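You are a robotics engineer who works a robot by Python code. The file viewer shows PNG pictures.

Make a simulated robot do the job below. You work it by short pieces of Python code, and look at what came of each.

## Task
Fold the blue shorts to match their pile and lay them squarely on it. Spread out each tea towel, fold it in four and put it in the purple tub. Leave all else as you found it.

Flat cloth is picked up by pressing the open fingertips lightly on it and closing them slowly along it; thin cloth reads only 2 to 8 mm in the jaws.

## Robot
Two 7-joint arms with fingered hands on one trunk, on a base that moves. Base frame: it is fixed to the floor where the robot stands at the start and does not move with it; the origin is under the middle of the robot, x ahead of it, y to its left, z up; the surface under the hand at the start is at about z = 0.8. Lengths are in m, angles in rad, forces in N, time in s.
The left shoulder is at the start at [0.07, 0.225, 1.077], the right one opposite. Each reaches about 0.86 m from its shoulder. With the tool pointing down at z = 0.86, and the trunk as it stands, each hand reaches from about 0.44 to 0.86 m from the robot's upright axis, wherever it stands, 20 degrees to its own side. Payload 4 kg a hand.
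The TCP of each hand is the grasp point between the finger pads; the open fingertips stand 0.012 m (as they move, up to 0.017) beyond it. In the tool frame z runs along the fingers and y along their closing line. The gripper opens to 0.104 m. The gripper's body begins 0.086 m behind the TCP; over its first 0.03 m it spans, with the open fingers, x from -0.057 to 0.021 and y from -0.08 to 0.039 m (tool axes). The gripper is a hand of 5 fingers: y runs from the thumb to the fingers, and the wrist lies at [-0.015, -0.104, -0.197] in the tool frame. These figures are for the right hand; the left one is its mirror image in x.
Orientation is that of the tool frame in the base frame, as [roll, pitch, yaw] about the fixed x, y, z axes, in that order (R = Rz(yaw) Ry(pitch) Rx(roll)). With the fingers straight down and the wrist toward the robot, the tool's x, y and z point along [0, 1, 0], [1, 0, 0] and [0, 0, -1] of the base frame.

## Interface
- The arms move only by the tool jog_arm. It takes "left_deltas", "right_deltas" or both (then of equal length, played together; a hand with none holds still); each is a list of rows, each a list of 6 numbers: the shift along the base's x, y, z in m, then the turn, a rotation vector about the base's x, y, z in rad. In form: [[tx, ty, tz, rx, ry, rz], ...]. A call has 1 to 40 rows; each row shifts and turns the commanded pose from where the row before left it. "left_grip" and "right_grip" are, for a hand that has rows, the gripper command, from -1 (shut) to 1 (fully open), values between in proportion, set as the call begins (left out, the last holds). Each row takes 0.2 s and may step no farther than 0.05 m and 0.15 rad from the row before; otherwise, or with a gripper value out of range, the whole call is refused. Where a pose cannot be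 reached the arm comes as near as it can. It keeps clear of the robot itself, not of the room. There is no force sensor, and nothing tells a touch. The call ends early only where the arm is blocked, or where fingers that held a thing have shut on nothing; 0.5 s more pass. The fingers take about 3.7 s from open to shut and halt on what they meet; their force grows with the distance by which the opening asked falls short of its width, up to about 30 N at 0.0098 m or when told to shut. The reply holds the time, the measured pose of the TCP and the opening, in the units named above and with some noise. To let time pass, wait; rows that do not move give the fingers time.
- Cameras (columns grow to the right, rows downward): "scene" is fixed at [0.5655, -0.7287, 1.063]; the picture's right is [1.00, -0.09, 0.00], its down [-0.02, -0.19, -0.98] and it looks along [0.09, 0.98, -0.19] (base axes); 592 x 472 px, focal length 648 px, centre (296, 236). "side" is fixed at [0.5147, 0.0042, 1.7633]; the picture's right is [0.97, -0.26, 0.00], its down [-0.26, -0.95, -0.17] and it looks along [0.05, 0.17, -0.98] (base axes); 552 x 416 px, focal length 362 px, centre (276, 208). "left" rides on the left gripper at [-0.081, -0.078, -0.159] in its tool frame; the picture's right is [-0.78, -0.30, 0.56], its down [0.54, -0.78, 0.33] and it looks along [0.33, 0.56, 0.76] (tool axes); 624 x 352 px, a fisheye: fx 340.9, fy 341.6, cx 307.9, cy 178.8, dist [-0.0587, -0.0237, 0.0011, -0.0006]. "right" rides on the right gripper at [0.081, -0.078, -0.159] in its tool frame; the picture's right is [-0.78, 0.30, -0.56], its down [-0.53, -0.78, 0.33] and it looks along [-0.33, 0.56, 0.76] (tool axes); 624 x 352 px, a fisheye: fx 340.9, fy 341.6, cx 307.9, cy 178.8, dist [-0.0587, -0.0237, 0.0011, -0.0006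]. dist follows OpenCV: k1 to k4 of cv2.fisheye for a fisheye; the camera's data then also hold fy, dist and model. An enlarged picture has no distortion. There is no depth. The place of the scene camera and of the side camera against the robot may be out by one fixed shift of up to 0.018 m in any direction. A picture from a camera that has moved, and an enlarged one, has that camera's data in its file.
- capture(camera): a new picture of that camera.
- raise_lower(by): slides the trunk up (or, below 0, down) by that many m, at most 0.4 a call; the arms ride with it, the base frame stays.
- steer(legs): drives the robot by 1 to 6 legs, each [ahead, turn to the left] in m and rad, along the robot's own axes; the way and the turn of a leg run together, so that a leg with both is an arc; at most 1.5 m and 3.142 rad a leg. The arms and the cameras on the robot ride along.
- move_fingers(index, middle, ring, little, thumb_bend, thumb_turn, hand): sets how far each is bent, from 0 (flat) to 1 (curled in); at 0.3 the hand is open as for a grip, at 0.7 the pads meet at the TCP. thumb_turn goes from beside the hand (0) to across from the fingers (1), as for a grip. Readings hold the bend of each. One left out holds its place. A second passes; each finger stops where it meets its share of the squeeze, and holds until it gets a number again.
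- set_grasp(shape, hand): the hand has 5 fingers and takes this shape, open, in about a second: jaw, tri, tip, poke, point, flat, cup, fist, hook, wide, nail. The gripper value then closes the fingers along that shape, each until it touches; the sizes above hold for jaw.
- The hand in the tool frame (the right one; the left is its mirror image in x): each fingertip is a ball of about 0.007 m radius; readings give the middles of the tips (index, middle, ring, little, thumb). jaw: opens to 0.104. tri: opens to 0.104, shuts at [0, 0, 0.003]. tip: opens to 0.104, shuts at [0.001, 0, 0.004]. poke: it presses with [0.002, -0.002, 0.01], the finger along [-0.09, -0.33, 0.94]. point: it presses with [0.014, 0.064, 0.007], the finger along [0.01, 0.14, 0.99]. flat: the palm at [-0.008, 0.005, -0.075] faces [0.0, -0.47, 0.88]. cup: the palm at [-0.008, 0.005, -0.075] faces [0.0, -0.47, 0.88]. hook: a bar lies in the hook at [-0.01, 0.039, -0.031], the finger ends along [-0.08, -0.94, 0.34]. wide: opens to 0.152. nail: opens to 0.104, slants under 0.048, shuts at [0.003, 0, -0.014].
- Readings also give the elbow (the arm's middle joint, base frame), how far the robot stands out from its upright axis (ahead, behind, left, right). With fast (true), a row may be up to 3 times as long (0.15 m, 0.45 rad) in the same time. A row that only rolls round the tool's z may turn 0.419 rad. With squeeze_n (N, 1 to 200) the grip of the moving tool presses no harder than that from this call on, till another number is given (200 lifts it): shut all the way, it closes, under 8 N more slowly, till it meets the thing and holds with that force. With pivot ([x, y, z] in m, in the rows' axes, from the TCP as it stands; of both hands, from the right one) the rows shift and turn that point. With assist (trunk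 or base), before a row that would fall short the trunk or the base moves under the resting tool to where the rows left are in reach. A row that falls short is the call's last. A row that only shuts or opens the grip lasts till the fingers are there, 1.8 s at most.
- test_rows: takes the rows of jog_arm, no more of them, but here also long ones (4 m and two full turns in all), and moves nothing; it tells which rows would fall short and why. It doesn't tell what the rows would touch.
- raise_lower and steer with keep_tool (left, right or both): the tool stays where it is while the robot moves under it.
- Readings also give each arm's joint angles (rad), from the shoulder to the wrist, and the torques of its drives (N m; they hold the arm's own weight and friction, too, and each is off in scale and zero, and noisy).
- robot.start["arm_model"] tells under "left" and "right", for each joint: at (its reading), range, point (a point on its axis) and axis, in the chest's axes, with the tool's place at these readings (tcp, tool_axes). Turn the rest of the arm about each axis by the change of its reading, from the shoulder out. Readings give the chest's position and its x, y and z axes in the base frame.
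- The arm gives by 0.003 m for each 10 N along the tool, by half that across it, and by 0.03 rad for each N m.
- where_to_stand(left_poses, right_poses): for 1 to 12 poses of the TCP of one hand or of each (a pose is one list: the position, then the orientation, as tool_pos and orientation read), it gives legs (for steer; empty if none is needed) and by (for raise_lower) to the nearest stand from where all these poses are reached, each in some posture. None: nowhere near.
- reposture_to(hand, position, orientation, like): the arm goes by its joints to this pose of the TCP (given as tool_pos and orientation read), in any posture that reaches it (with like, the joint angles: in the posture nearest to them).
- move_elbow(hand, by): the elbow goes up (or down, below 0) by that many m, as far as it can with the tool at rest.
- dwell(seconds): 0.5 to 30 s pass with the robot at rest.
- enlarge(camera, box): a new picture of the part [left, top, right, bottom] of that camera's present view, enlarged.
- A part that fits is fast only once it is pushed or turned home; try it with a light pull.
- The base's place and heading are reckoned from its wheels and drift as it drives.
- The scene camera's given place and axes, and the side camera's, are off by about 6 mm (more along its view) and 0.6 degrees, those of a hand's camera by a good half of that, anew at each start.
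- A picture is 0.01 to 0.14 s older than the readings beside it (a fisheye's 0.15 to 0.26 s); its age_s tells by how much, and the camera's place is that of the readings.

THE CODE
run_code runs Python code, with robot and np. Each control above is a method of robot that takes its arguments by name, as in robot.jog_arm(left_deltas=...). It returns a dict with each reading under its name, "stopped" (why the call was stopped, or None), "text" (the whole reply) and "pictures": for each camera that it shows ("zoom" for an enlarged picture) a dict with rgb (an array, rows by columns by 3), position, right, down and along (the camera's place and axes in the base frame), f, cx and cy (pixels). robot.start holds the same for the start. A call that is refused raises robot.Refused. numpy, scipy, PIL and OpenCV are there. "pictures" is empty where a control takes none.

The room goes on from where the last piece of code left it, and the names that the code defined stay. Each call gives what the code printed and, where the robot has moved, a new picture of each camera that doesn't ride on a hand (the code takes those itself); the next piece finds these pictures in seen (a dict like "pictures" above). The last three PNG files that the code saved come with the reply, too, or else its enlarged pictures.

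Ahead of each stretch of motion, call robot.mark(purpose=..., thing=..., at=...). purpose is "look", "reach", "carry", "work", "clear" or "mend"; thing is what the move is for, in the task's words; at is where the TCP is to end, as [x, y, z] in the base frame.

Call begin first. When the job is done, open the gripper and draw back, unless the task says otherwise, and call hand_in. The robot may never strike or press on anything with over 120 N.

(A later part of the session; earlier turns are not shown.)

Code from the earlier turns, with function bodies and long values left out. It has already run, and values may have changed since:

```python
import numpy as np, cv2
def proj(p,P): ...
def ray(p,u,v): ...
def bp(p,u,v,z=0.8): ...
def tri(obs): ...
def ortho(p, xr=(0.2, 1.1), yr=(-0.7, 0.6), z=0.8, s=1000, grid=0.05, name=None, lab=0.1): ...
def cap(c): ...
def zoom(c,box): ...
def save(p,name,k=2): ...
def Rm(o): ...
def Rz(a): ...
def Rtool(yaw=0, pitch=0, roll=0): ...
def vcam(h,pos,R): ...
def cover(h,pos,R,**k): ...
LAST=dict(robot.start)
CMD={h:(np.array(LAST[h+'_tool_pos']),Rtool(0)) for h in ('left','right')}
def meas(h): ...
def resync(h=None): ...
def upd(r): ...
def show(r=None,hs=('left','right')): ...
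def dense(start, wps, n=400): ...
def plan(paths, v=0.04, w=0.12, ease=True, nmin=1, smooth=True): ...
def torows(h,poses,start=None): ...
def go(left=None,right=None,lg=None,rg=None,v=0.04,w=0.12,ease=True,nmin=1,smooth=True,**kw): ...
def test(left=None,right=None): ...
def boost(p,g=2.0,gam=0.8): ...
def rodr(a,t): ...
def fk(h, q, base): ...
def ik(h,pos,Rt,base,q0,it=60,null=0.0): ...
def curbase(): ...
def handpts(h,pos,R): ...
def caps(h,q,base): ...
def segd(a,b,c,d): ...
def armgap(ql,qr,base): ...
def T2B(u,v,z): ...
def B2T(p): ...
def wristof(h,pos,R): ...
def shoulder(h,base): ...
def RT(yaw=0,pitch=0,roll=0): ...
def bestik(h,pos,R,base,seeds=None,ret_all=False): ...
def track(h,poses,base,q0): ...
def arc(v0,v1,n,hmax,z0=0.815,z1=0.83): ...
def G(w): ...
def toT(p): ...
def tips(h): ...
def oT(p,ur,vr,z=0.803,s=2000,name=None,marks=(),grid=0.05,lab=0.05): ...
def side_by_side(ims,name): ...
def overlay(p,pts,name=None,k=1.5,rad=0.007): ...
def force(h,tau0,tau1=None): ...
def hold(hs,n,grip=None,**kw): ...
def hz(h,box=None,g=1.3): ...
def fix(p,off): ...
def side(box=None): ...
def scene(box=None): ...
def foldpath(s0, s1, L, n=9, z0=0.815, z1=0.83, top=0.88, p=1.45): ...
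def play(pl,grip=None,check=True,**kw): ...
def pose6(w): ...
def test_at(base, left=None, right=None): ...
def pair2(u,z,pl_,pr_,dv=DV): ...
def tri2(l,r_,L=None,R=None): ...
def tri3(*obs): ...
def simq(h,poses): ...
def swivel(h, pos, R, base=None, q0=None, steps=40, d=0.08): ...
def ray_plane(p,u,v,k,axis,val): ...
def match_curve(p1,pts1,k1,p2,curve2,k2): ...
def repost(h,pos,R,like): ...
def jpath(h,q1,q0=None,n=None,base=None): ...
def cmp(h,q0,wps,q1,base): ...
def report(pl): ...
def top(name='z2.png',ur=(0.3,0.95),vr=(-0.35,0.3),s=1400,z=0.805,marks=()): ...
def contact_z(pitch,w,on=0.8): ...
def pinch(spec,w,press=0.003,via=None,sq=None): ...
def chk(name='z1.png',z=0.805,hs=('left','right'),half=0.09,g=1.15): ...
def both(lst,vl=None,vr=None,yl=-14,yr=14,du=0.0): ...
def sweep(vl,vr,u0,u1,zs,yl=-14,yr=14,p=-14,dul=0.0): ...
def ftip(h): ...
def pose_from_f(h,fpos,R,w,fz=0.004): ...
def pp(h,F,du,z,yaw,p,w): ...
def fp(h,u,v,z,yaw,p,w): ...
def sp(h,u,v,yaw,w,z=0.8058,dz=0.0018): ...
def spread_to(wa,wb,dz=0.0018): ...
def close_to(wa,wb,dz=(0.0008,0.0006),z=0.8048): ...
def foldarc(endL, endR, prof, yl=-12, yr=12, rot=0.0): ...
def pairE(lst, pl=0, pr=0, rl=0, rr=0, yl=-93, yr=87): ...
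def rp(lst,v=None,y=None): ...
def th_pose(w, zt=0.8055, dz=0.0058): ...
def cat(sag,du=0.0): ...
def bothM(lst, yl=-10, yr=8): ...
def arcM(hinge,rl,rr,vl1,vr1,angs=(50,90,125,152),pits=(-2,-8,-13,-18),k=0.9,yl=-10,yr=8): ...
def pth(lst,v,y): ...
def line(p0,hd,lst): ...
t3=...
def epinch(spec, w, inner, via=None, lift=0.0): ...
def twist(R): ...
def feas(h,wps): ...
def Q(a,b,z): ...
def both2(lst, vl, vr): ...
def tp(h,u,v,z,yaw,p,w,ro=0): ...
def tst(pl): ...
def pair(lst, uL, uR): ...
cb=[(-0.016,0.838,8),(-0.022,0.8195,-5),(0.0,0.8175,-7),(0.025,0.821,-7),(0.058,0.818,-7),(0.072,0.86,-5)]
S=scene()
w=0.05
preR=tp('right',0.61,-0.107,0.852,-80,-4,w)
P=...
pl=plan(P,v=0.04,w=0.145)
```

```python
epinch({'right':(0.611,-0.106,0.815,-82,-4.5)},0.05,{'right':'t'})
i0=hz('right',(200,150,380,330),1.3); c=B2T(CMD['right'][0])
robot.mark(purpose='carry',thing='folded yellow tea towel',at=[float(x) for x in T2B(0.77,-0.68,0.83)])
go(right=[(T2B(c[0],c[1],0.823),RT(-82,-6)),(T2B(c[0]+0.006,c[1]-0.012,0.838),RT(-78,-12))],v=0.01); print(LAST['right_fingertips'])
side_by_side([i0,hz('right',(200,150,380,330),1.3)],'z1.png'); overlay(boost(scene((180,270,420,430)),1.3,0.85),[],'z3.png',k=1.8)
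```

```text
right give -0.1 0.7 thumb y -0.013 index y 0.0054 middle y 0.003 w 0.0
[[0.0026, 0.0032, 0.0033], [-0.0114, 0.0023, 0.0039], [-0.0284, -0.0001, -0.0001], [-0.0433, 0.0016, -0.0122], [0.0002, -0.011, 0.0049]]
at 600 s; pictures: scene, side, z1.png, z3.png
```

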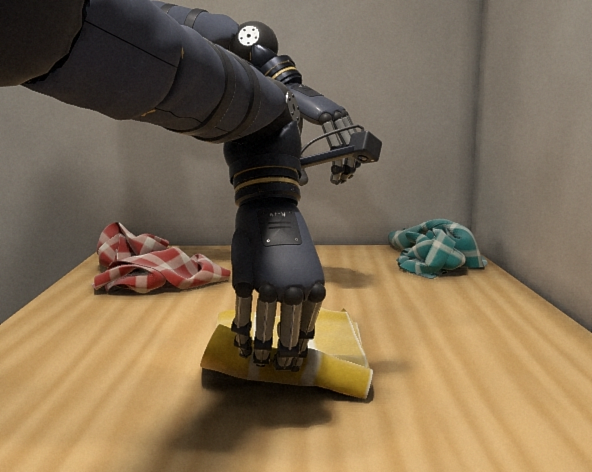

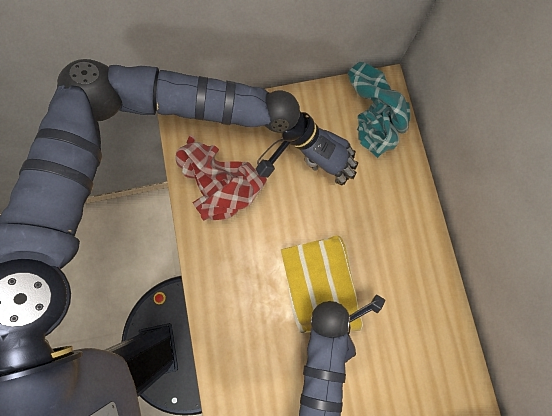

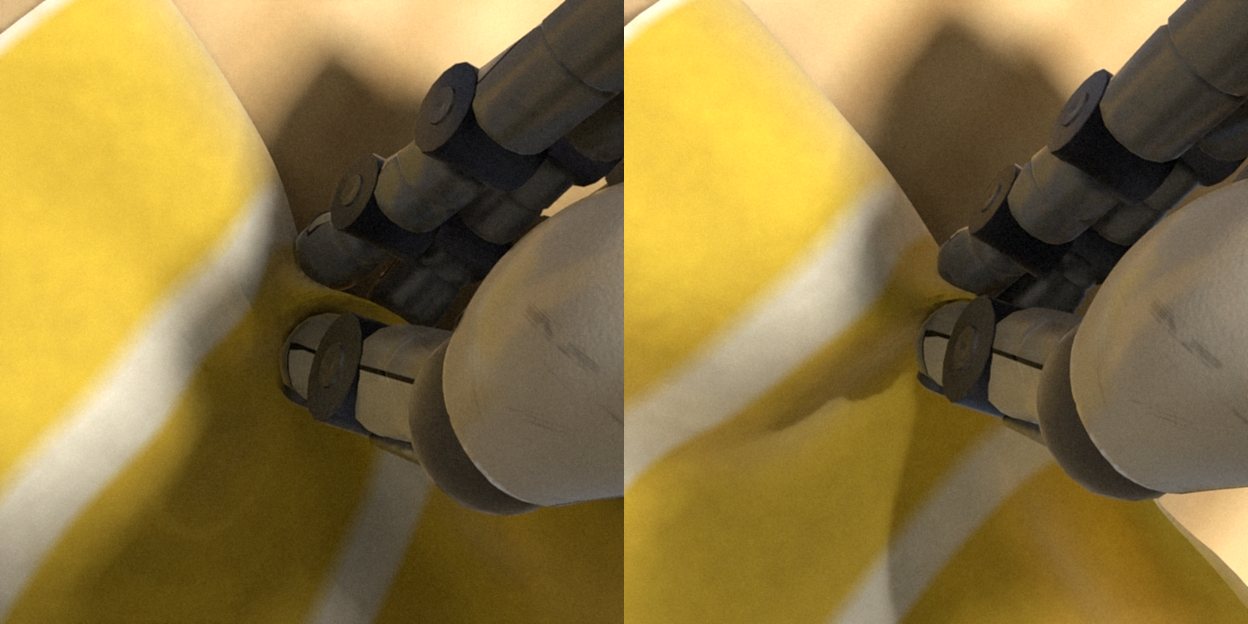

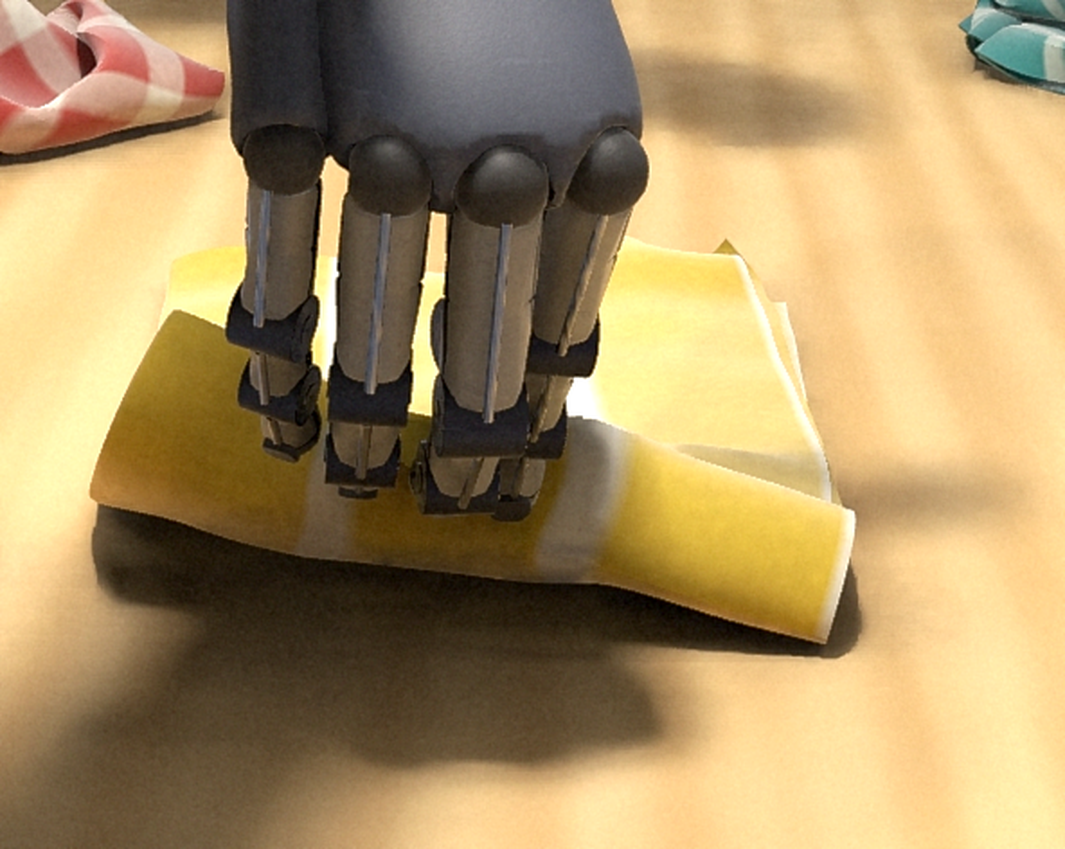

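```python
dr=[(T2B(0.655,-0.15,0.84),RT(-62,-15,4)),(T2B(0.725,-0.19,0.842),RT(-50,-16,8)),(T2B(0.78,-0.245,0.85),RT(-55,-16,12)),(T2B(0.797,-0.31,0.875),RT(-68,-16,16)),(T2B(0.792,-0.365,0.912),RT(-76,-15,19))]
tb=[(T2B(0.785,-0.44,0.92),RT(-82,-13,20)),(T2B(0.778,-0.52,0.895),RT(-85,-11,20)),(T2B(0.772,-0.61,0.855),RT(-86,-8,20)),(T2B(0.77,-0.68,0.832),RT(-86,-5,20))]
pl=plan({'right':dr+tb},v=0.025); report(pl); print(tst(pl))
c=np.array([0.61,-0.015]); Lc=0.112
for i,(p,R) in enumerate(pl['right']):
    p=B2T(p); d=p[:2]-c; Le=np.sqrt(max(Lc**2-0.5*(p[2]-0.82)**2,0.003)); c=p[:2]-d/np.linalg.norm(d)*min(Le,np.linalg.norm(d))
    if i%2==0: print(p.round(3),'heading',round(np.degrees(np.arctan2(d[1],d[0]))),'tail',(p[:2]-0.225*d/np.linalg.norm(d)).round(3))
```

```text
right 29 rows; ikerr 0.0 elbow end [ 0.4  -0.58  1.16] minz 1.12 max v -0.35 wrist minz 1.02 q end [ 1.05  0.72 -1.45  0.74  0.75 -0.91  2.04] margin [1.78 0.38 1.01 0.7  2.04 0.29 0.51] max step 0.11
every row is in reach
right fingertips at the last pose, as now bent (base frame): [[0.728, -0.729, 0.828], [0.716, -0.727, 0.824], [0.699, -0.725, 0.822], [0.681, -0.727, 0.828], [0.726, -0.714, 0.829]]
[ 0.626 -0.132  0.839] heading -82 tail [0.596 0.091]
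[ 0.66  -0.153  0.84 ] heading -69 tail [0.579 0.057]
[ 0.703 -0.176  0.841] heading -56 tail [0.577 0.011]
[ 0.743 -0.204  0.843] heading -49 tail [ 0.596 -0.034]
[ 0.777 -0.239  0.849] heading -48 tail [ 0.627 -0.071]
[ 0.793 -0.283  0.863] heading -56 tail [ 0.665 -0.098]
[ 0.797 -0.326  0.886] heading -64 tail [ 0.7   -0.123]
[ 0.792 -0.367  0.912] heading -74 tail [ 0.731 -0.15 ]
[ 0.787 -0.415  0.919] heading -82 tail [ 0.757 -0.192]
[ 0.783 -0.464  0.917] heading -87 tail [ 0.772 -0.239]
[ 0.779 -0.51   0.899] heading -90 tail [ 0.779 -0.285]
[ 0.775 -0.555  0.88 ] heading -92 tail [ 0.781 -0.33 ]
[ 0.772 -0.6    0.859] heading -92 tail [ 0.781 -0.375]
[ 0.771 -0.646  0.842] heading -92 tail [ 0.779 -0.421]
[ 0.77  -0.68   0.832] heading -92 tail [ 0.778 -0.455]
at 600 s; pictures: scene, side
```

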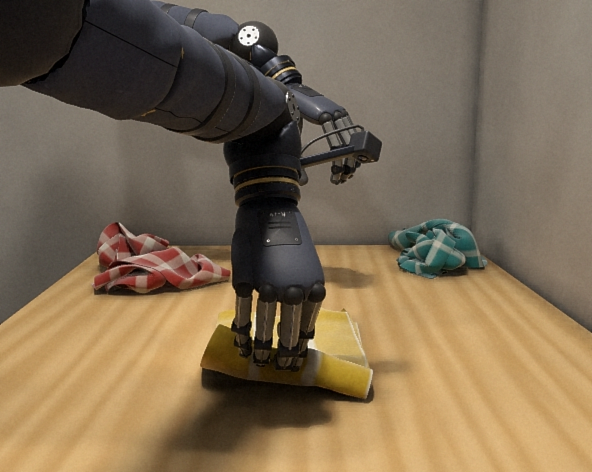

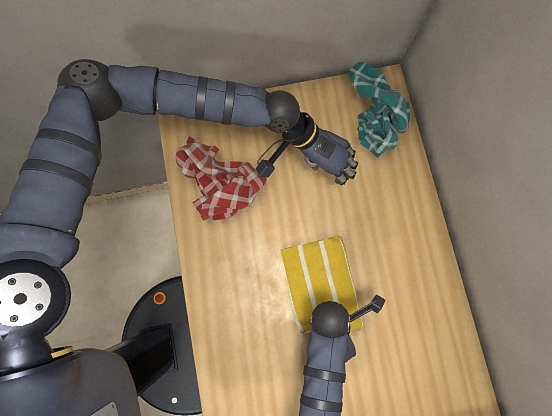

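```python
go(right=dr,v=0.022); print(LAST['right_fingertips'])
overlay(boost(cap('right'),1.2,0.9),[],'z1.png',k=2); top('z2.png',ur=(0.55,0.97),vr=(-0.42,0.05),s=1800); overlay(boost(scene((330,200,592,472)),1.3,0.85),[],'z3.png',k=1.6)
```

```text
[[0.0026, 0.0032, 0.0033], [-0.0114, 0.0023, 0.0039], [-0.0284, -0.0001, -0.0001], [-0.0433, 0.0016, -0.0122], [0.0002, -0.011, 0.0049]]
at 605 s; pictures: scene, side, z1.png, z2.png, z3.png
```

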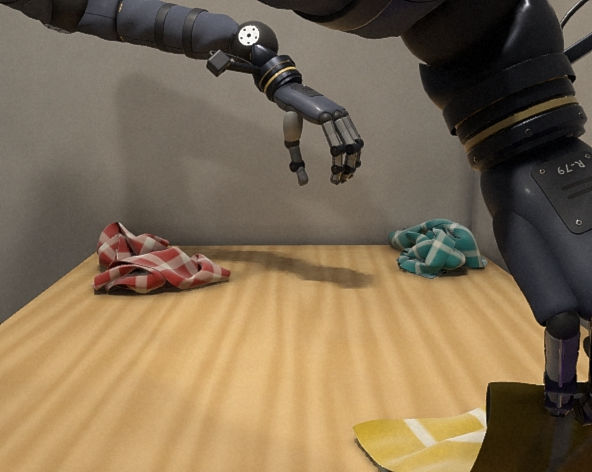

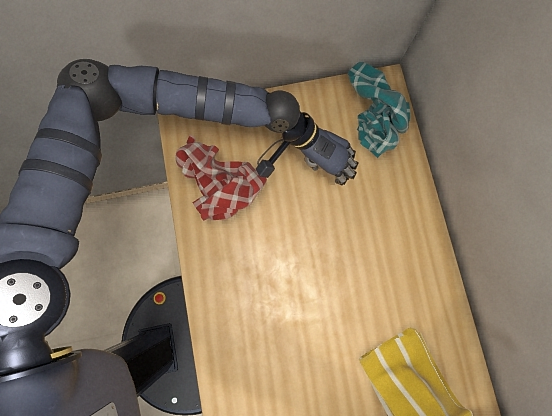

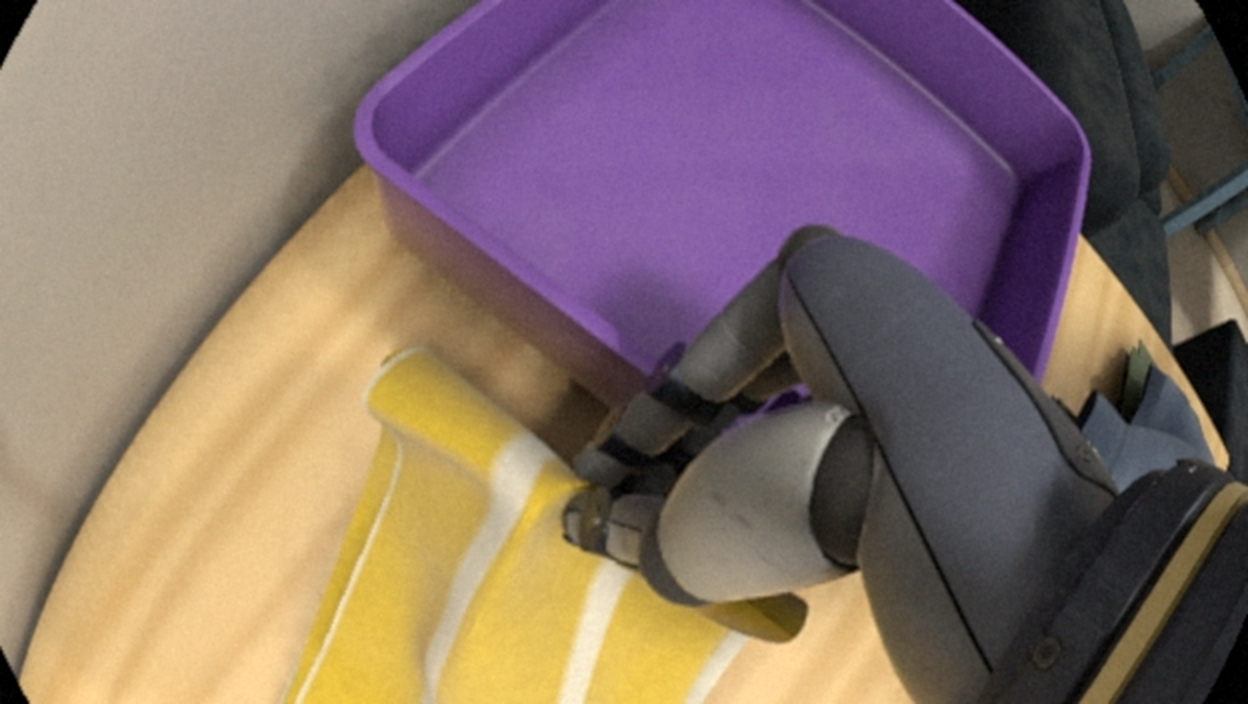

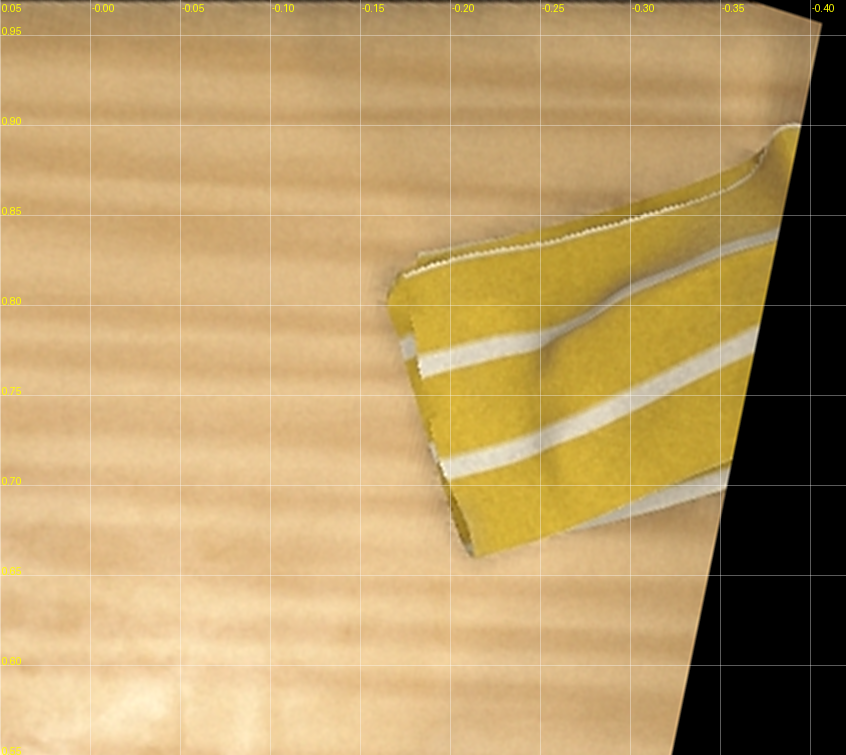

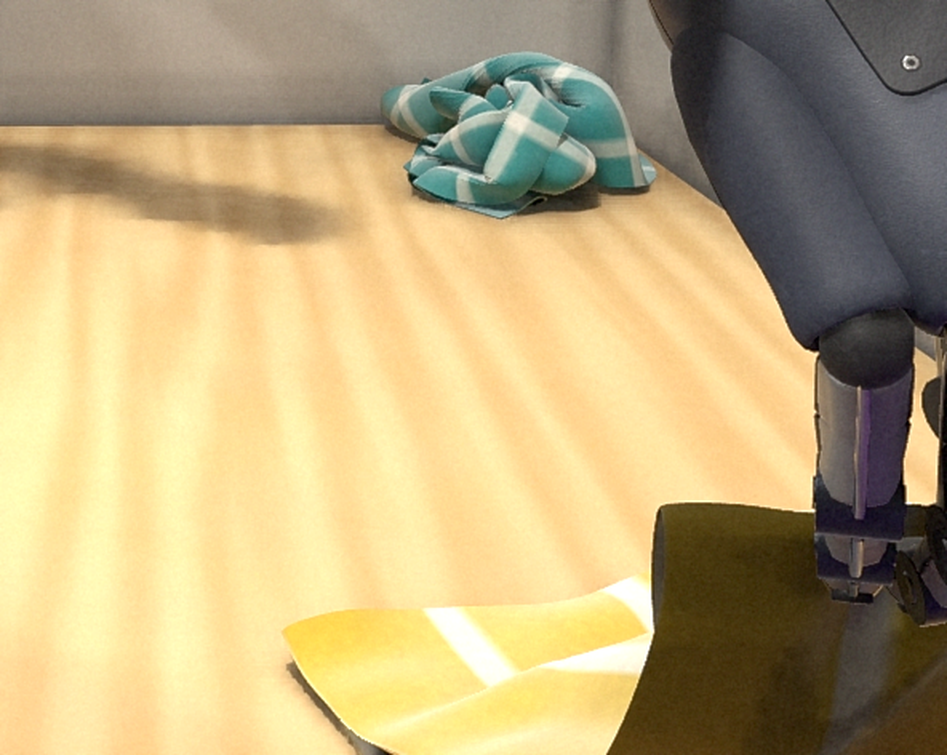

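```python
R1=cap('right'); D1=side((400,360,500,416))
oT(R1,(0.58,1.0),(-0.8,-0.3),z=0.88,s=1800,name='z1.png',marks=[B2T(t) for t in tips('right')])
for z in (0.85,0.87,0.89,0.91): 
    X=ray_plane(R1,385,412,2,2,z); print(z,X.round(3),proj(D1,T2B(*X)).round())
overlay(boost(D1,1.1,1),[],'z2.png',k=1.5)
```

```text
0.85 [ 0.868 -0.346  0.85 ] [350. 351.]
0.87 [ 0.863 -0.345  0.87 ] [362. 367.]
0.89 [ 0.858 -0.343  0.89 ] [376. 385.]
0.91 [ 0.854 -0.342  0.91 ] [390. 403.]
at 609 s; pictures: z1.png, z2.png
```

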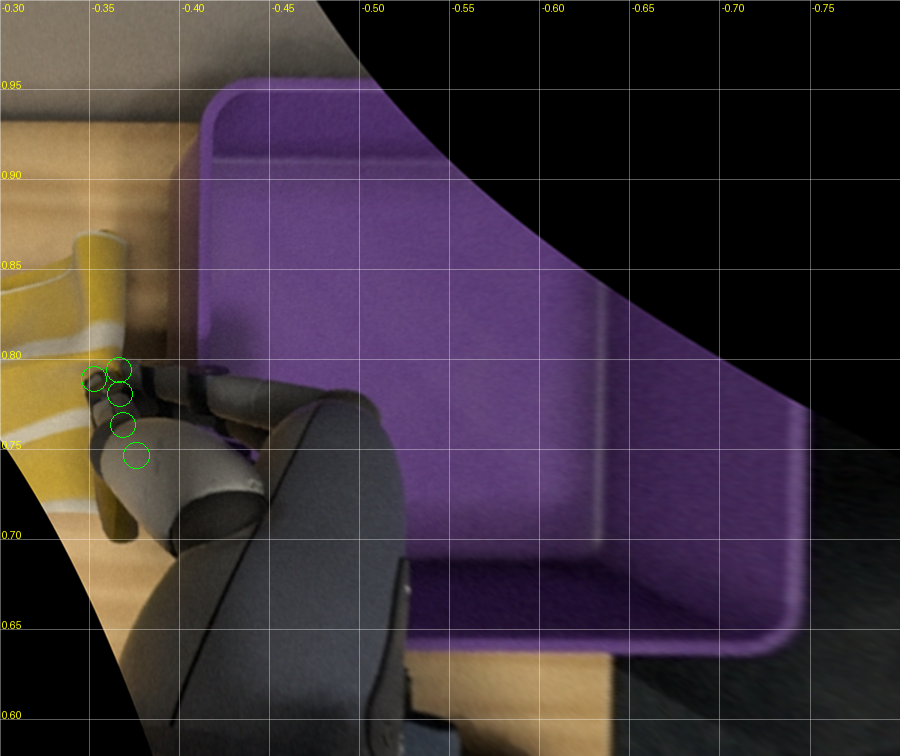

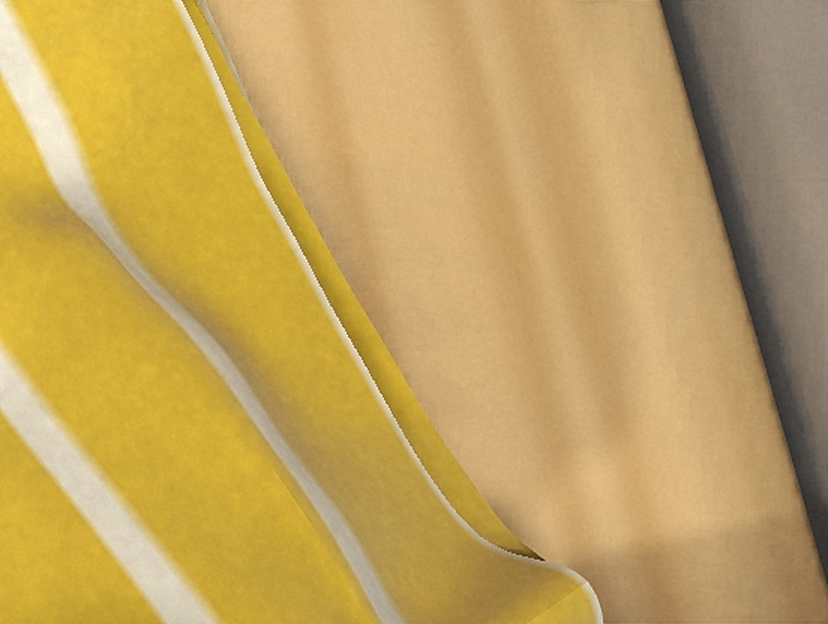

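```python
tb=[(T2B(0.789,-0.43,0.928),RT(-82,-14,20)),(T2B(0.783,-0.51,0.905),RT(-86,-11,20)),(T2B(0.777,-0.60,0.862),RT(-87,-5,19)),(T2B(0.775,-0.672,0.832),RT(-88,2,17))]
pl=plan({'right':tb},v=0.02); report(pl); play(pl); print(LAST['right_fingertips']); show(hs=('right',))
overlay(boost(cap('right'),1.3,0.9),[],'z1.png',k=2)
```

```text
right 18 rows; ikerr 0.0003 elbow end [ 0.42 -0.56  1.15] minz 1.15 max v -0.52 wrist minz 1.01 q end [ 1.07  0.62 -1.5   0.66  0.65 -1.01  2.11] margin [1.78 0.89 1.06 0.63 2.08 0.63 0.7 ] max step 0.09
[[0.0017, 0.006, 0.0041], [-0.0104, 0.0022, 0.0047], [-0.0284, -0.0001, -0.0001], [-0.0433, 0.0016, -0.0122], [0.0002, -0.011, 0.0049]]
t 616.0 stopped: None base [0.0964, -0.1605, -0.067] chest z 1.2847
  right [ 0.731  -0.7167  0.832 ] err [-1.5  1.4  0. ] 0.3deg w 0.0 q [1.052, 0.632, -1.461, 0.688, 0.623, -1.019, 2.107] elb [0.383, -0.584, 1.149]
at 616 s; pictures: scene, side, z1.png
```

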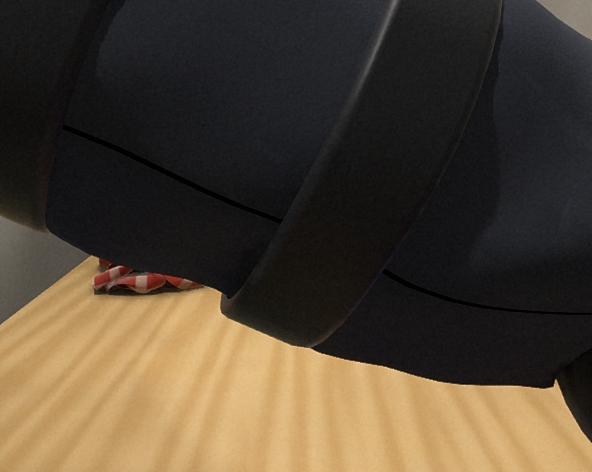

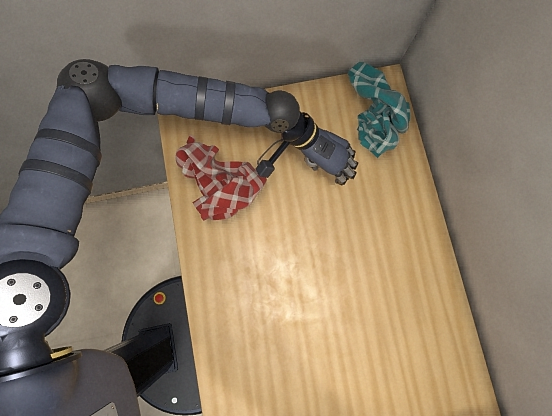

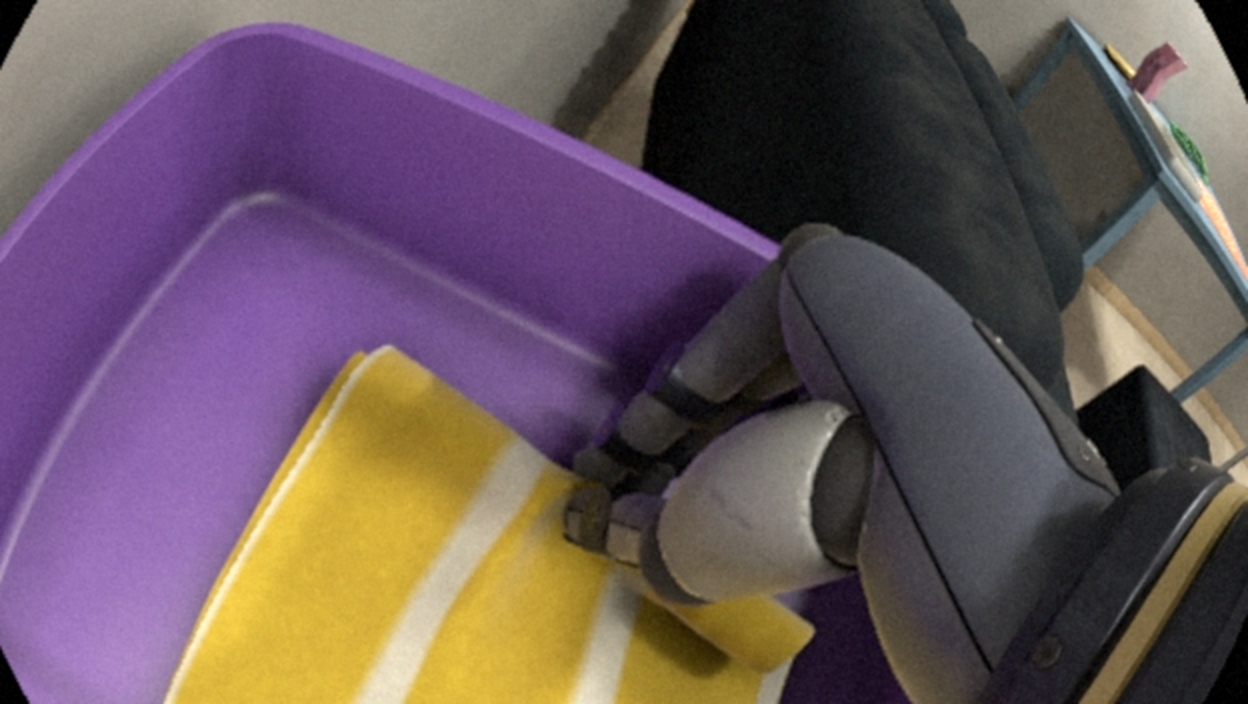

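```python
robot.mark(purpose='clear',thing='folded yellow tea towel',at=[float(x) for x in T2B(0.74,-0.45,1.0)])
go(right=[(T2B(0.775,-0.672,0.836),RT(-88,-2,17))],rg=G(0.04),nmin=6,ease=False)
go(right=[(T2B(0.772,-0.672,0.87),RT(-86,-4,16))],v=0.02)
R1=cap('right'); overlay(boost(R1,1.3,0.9),[],'z1.png',k=2)
```

```text
at 619 s; pictures: scene, side, z1.png
```

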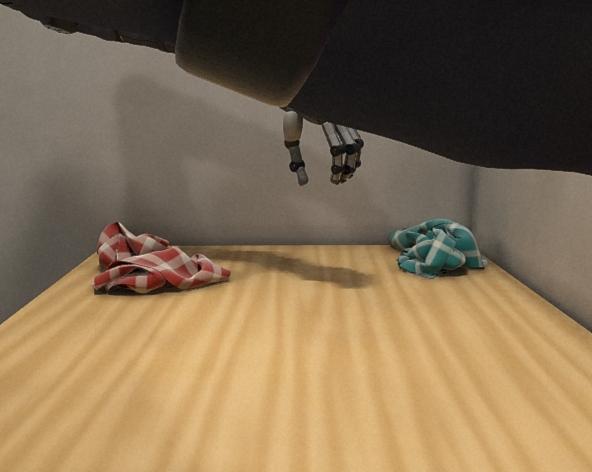

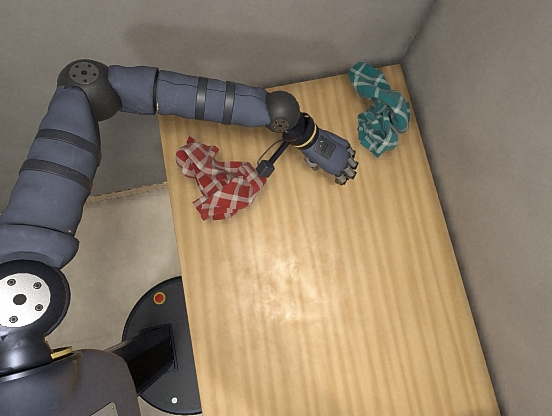

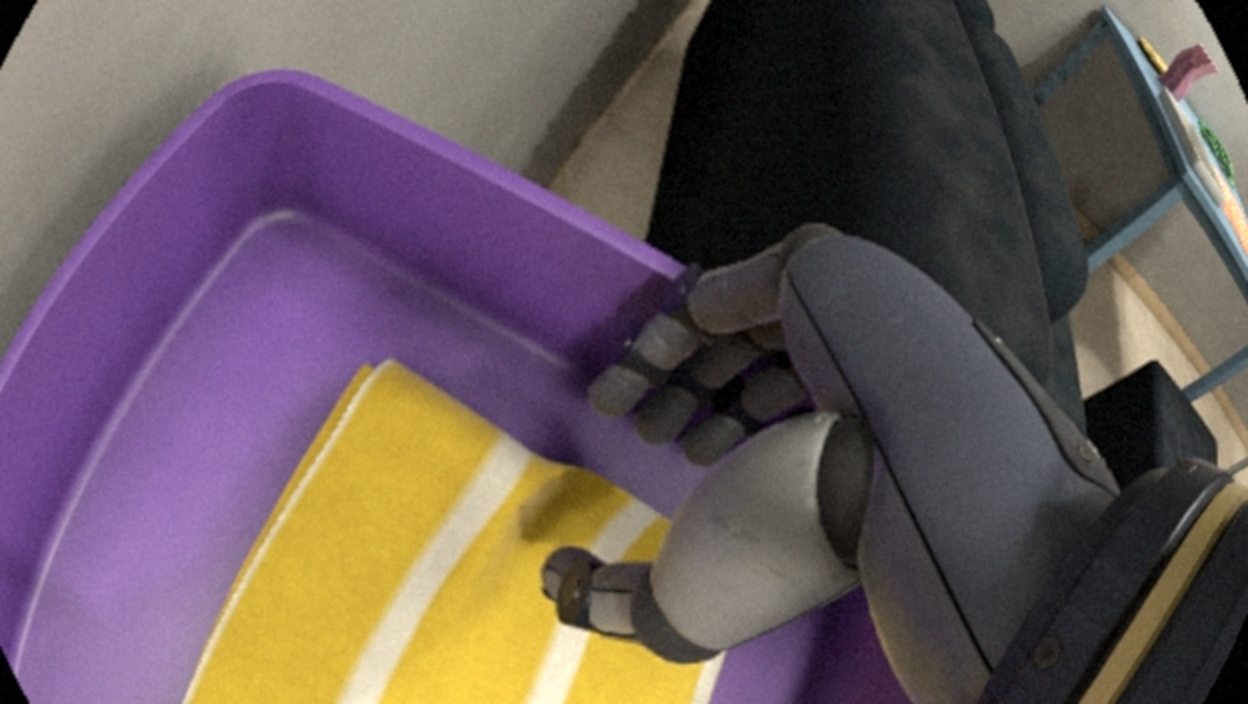

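```python
D1=side((165,130,285,222)); overlay(boost(D1,1.1,0.9),[],'z1.png',k=2.2); oT(D1,(0.27,0.56),(0.17,0.47),s=3400,z=0.81,name='z2.png',grid=0.02,lab=0.02)
S1=scene((80,205,240,310)); overlay(boost(S1,1.3,0.85),[],'z3.png',k=2.2)
```

```text
at 619 s; pictures: z1.png, z2.png, z3.png
```

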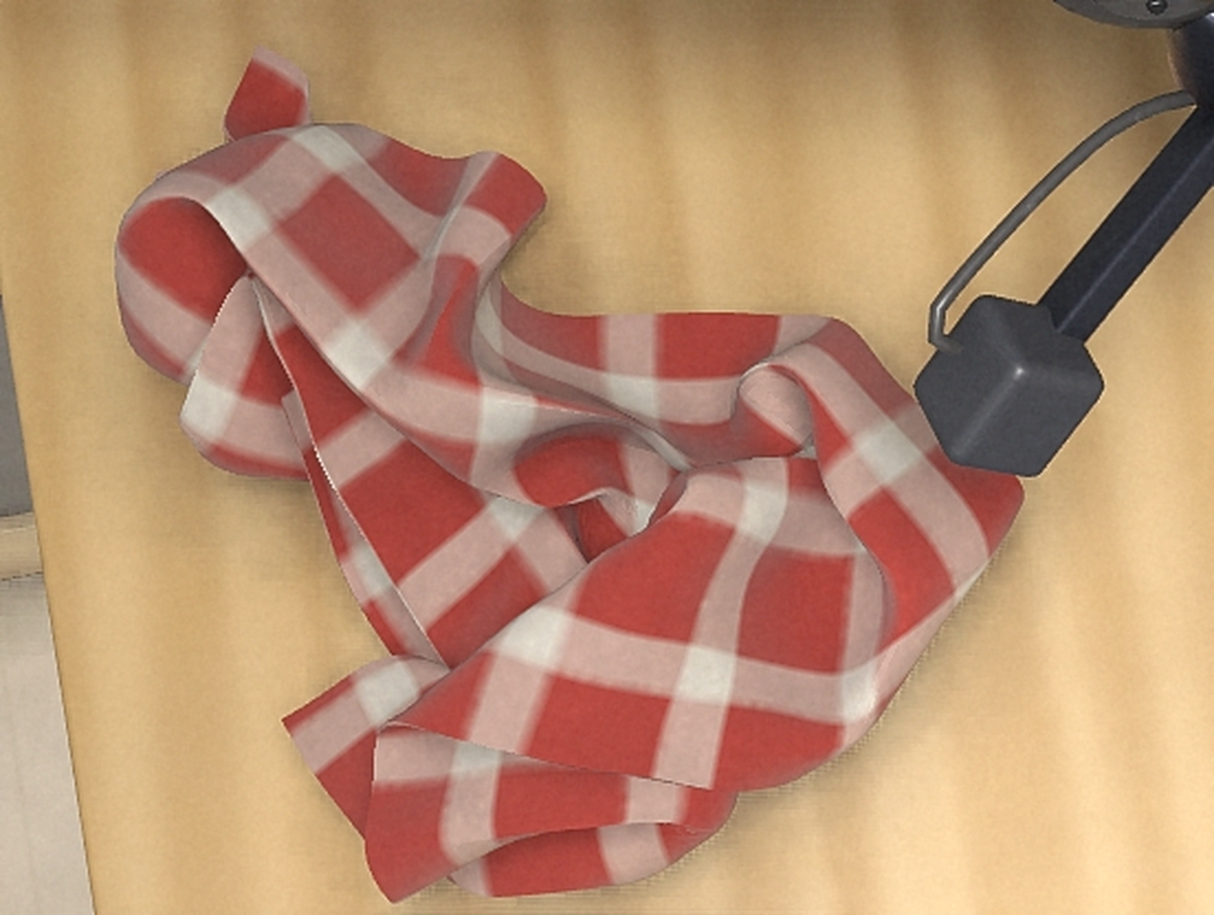

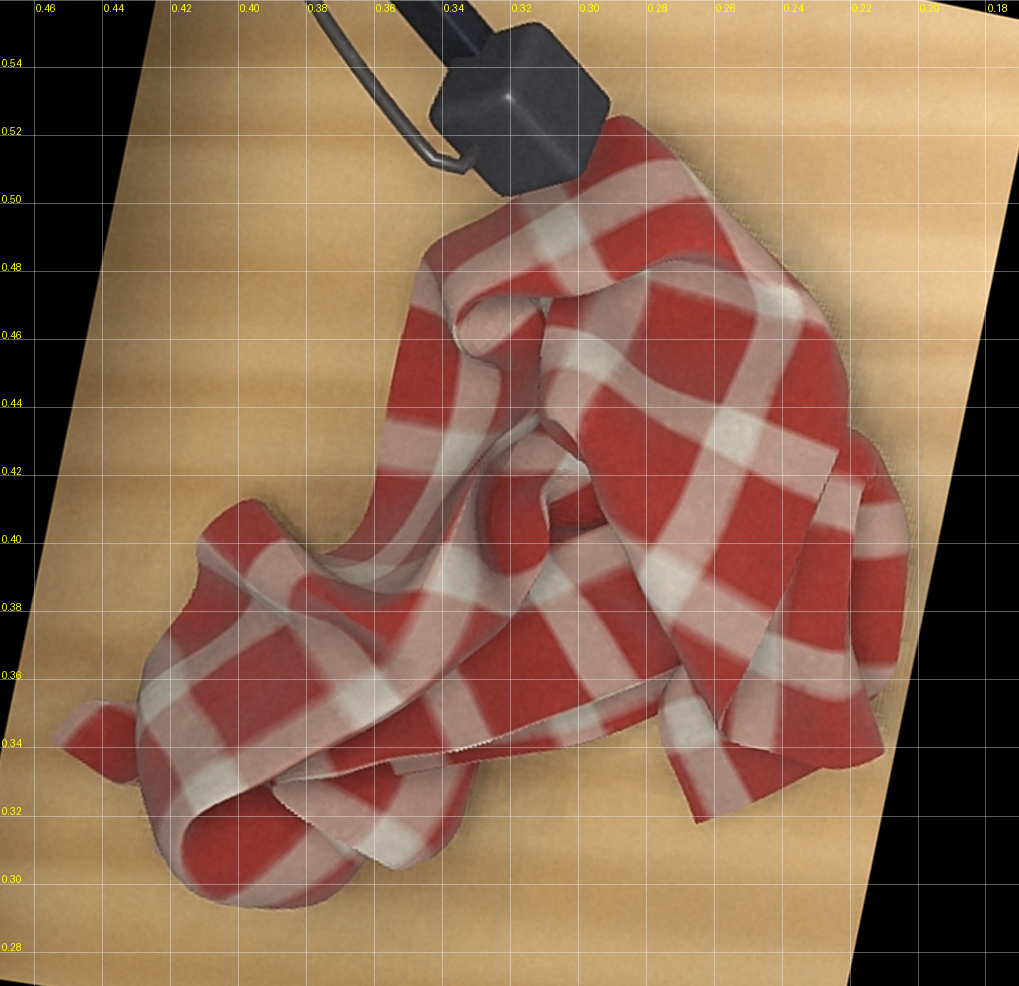

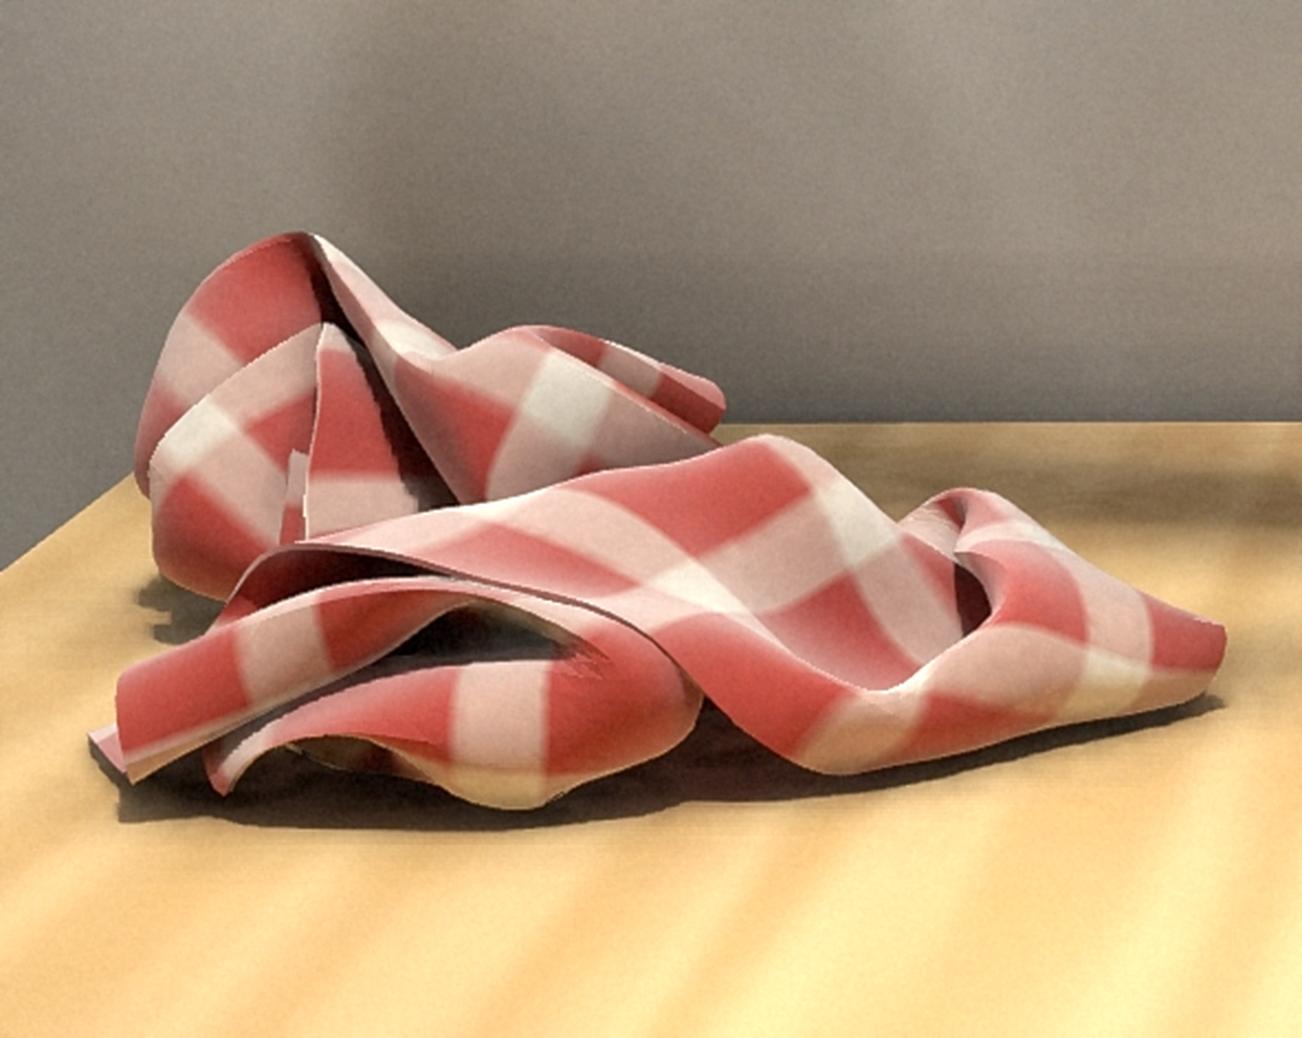

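```python
S2=scene((85,250,185,310)); overlay(boost(S2,1.4,0.8),[],'z1.png',k=2.2)
D2=side((185,185,245,230)); overlay(boost(D2,1.15,0.9),[],'z2.png',k=2.2)
```

```text
at 619 s; pictures: z1.png, z2.png
```

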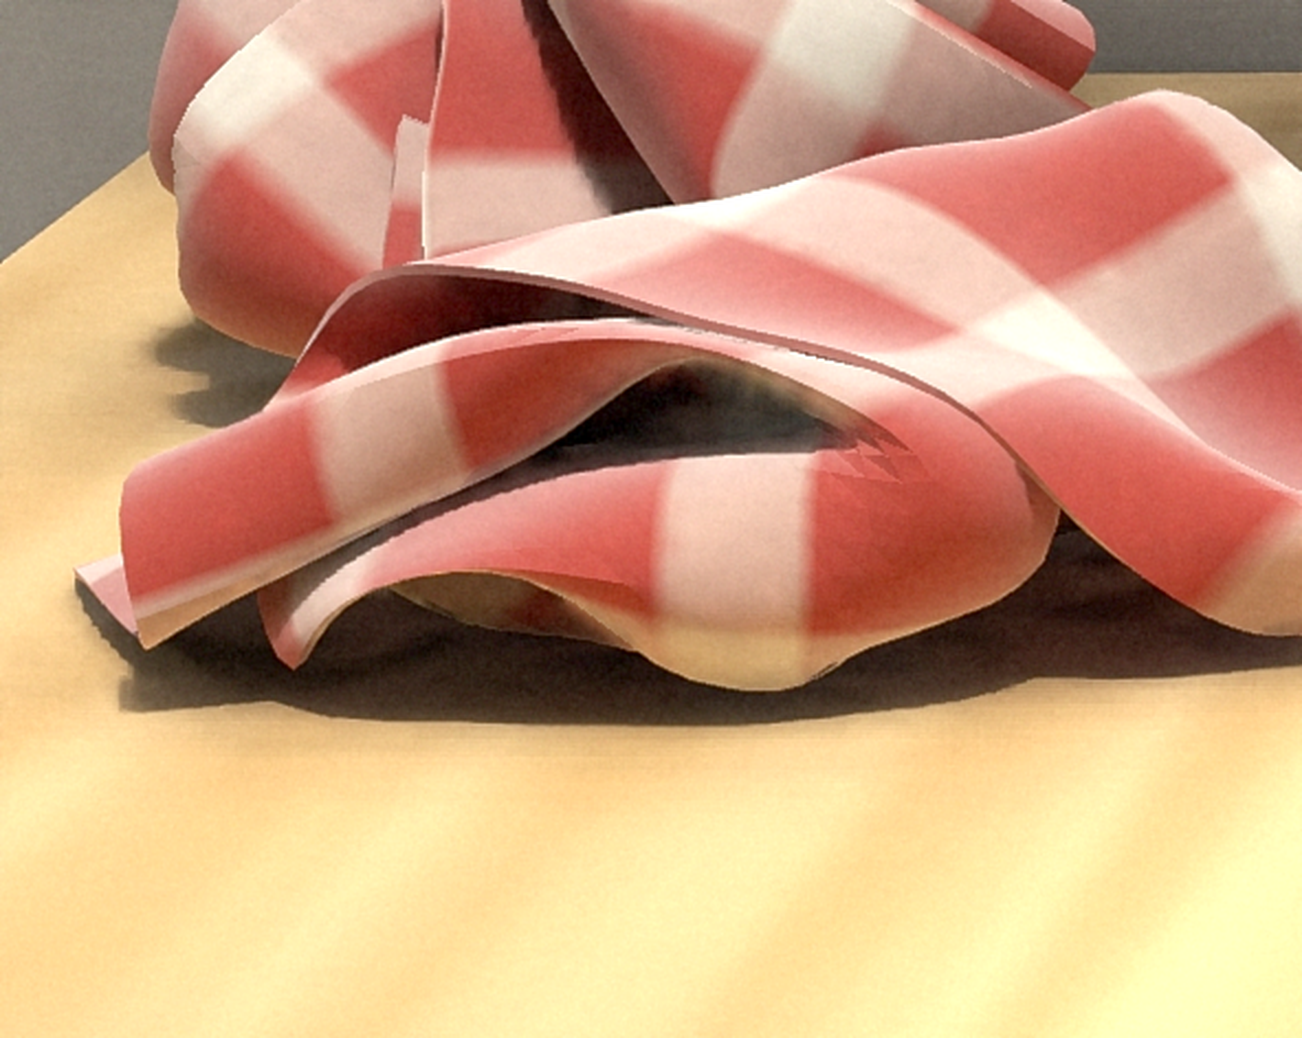

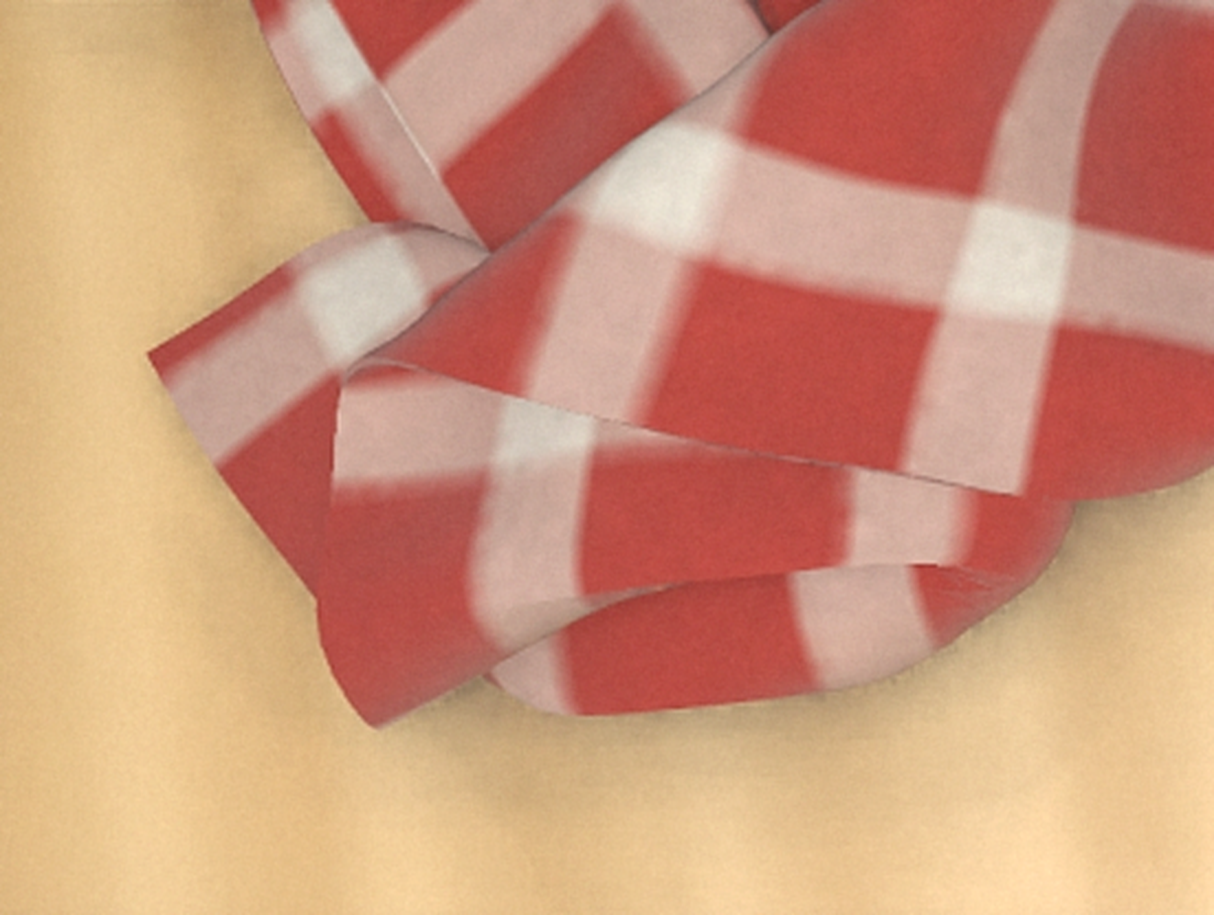

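```python
print('tip',tri3((S2,77,572,2.2),(D2,148,355,2.2)))
print('roll tip',tri3((S2,147,648,2.2),(D2,378,728,2.2)))
print('uturn',tri3((S2,300,365,2.2),(D2,342,378,2.2)), 'top edge',tri3((S2,590,295,2.2),(D2,590,415,2.2)))
for yaw,p in ((20,0),(20,12),(20,25),(0,0),(0,20),(-25,0),(-25,20),(-25,35)):
    wp=[(T2B(0.48,0.26,0.95),RT((yaw-40)/2,p/2)),(T2B(0.36,0.265,0.88),RT(yaw,p)),(T2B(0.335,0.262,0.818),RT(yaw,p))]
    pl=plan({'left':wp},v=0.05,w=0.15); print(yaw,p,end=' '); report(pl); print('   ',tst(pl)[:200].split('\n')[0])
```

```text
tip (array([0.317, 0.267, 0.802]), array([0.0009, 0.0009]))
roll tip (array([0.34 , 0.21 , 0.809]), array([0.0015, 0.0015]))
uturn (array([0.347, 0.253, 0.83 ]), array([0.0017, 0.0017])) top edge (array([0.382, 0.239, 0.842]), array([0.0039, 0.0039]))
20 0 left 10 rows; ikerr 0.0003 elbow end [0.16 0.4  1.27] minz 1.24 max v 0.4 wrist minz 1.02 q end [ 1.21  1.63 -2.55  2.21 -0.51 -0.88  2.23] margin [1.75 0.67 0.01 0.15 1.16 1.13 0.77] max step 0.42
    every row is in reach
20 12 left 10 rows; ikerr 0.0002 elbow end [0.2  0.4  1.25] minz 1.24 max v 0.4 wrist minz 0.99 q end [ 1.01  1.48 -2.56  2.17 -0.8  -1.22  2.51] margin [1.5  0.54 0.   0.15 1.15 0.79 0.49] max step 0.61
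    every row is in reach
20 25 left 10 rows; ikerr 0.0957 elbow end [-0.08  0.26  1.21] minz 1.18 max v 0.4 wrist minz 1.04 q end [ 1.8   2.57 -2.57  2.18 -0.06 -0.16  1.05] margin [1.05 0.   0.   0.19 1.13 1.45 1.63] max step 0.72
    every row is in reach
0 0 left 9 rows; ikerr 0.0001 elbow end [0.13 0.4  1.28] minz 1.24 max v 0.4 wrist minz 1.02 q end [ 1.3   1.75 -2.56  2.14 -0.71 -0.52  2.05] margin [1.53 0.56 0.   0.24 1.13 1.4  0.95] max step 0.5
    every row is in reach
0 20 left 9 rows; ikerr 0.0566 elbow end [-0.07  0.26  1.18] minz 1.18 max v 0.4 wrist minz 1.02 q end [ 1.89  2.57 -2.57  2.05  1.88 -0.24 -1.11] margin [1.08 0.   0.   0.28 0.98 1.43 1.9 ] max step 0.96
    every row is in reach
-25 0 left 9 rows; ikerr 0.0003 elbow end [0.16 0.4  1.3 ] minz 1.23 max v 0.4 wrist minz 1.02 q end [ 0.52  1.7  -1.81  2.02  1.72  0.31 -0.63] margin [1.67 0.67 0.75 0.35 1.08 1.38 2.37] max step 0.19
    every row is in reach
-25 20 left 9 rows; ikerr 0.0223 elbow end [-0.05  0.26  1.14] minz 1.14 max v 0.4 wrist minz 0.99 q end [ 2.06  2.57 -2.57  1.85  2.11 -0.68 -1.62] margin [0.91 0.   0.   0.44 0.01 1.33 0.94] max step 0.74
    every row is in reach
-25 35 left 9 rows; ikerr 0.0466 elbow end [-0.05  0.26  1.13] minz 1.13 max v 0.4 wrist minz 0.96 q end [ 2.09  2.57 -2.57  1.68  2.5  -0.88 -1.97] margin [0.87 0.   0.   0.5  0.   1.13 0.95] max step 0.54
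    every row is in reach
at 619 s; pictures: scene, side
```

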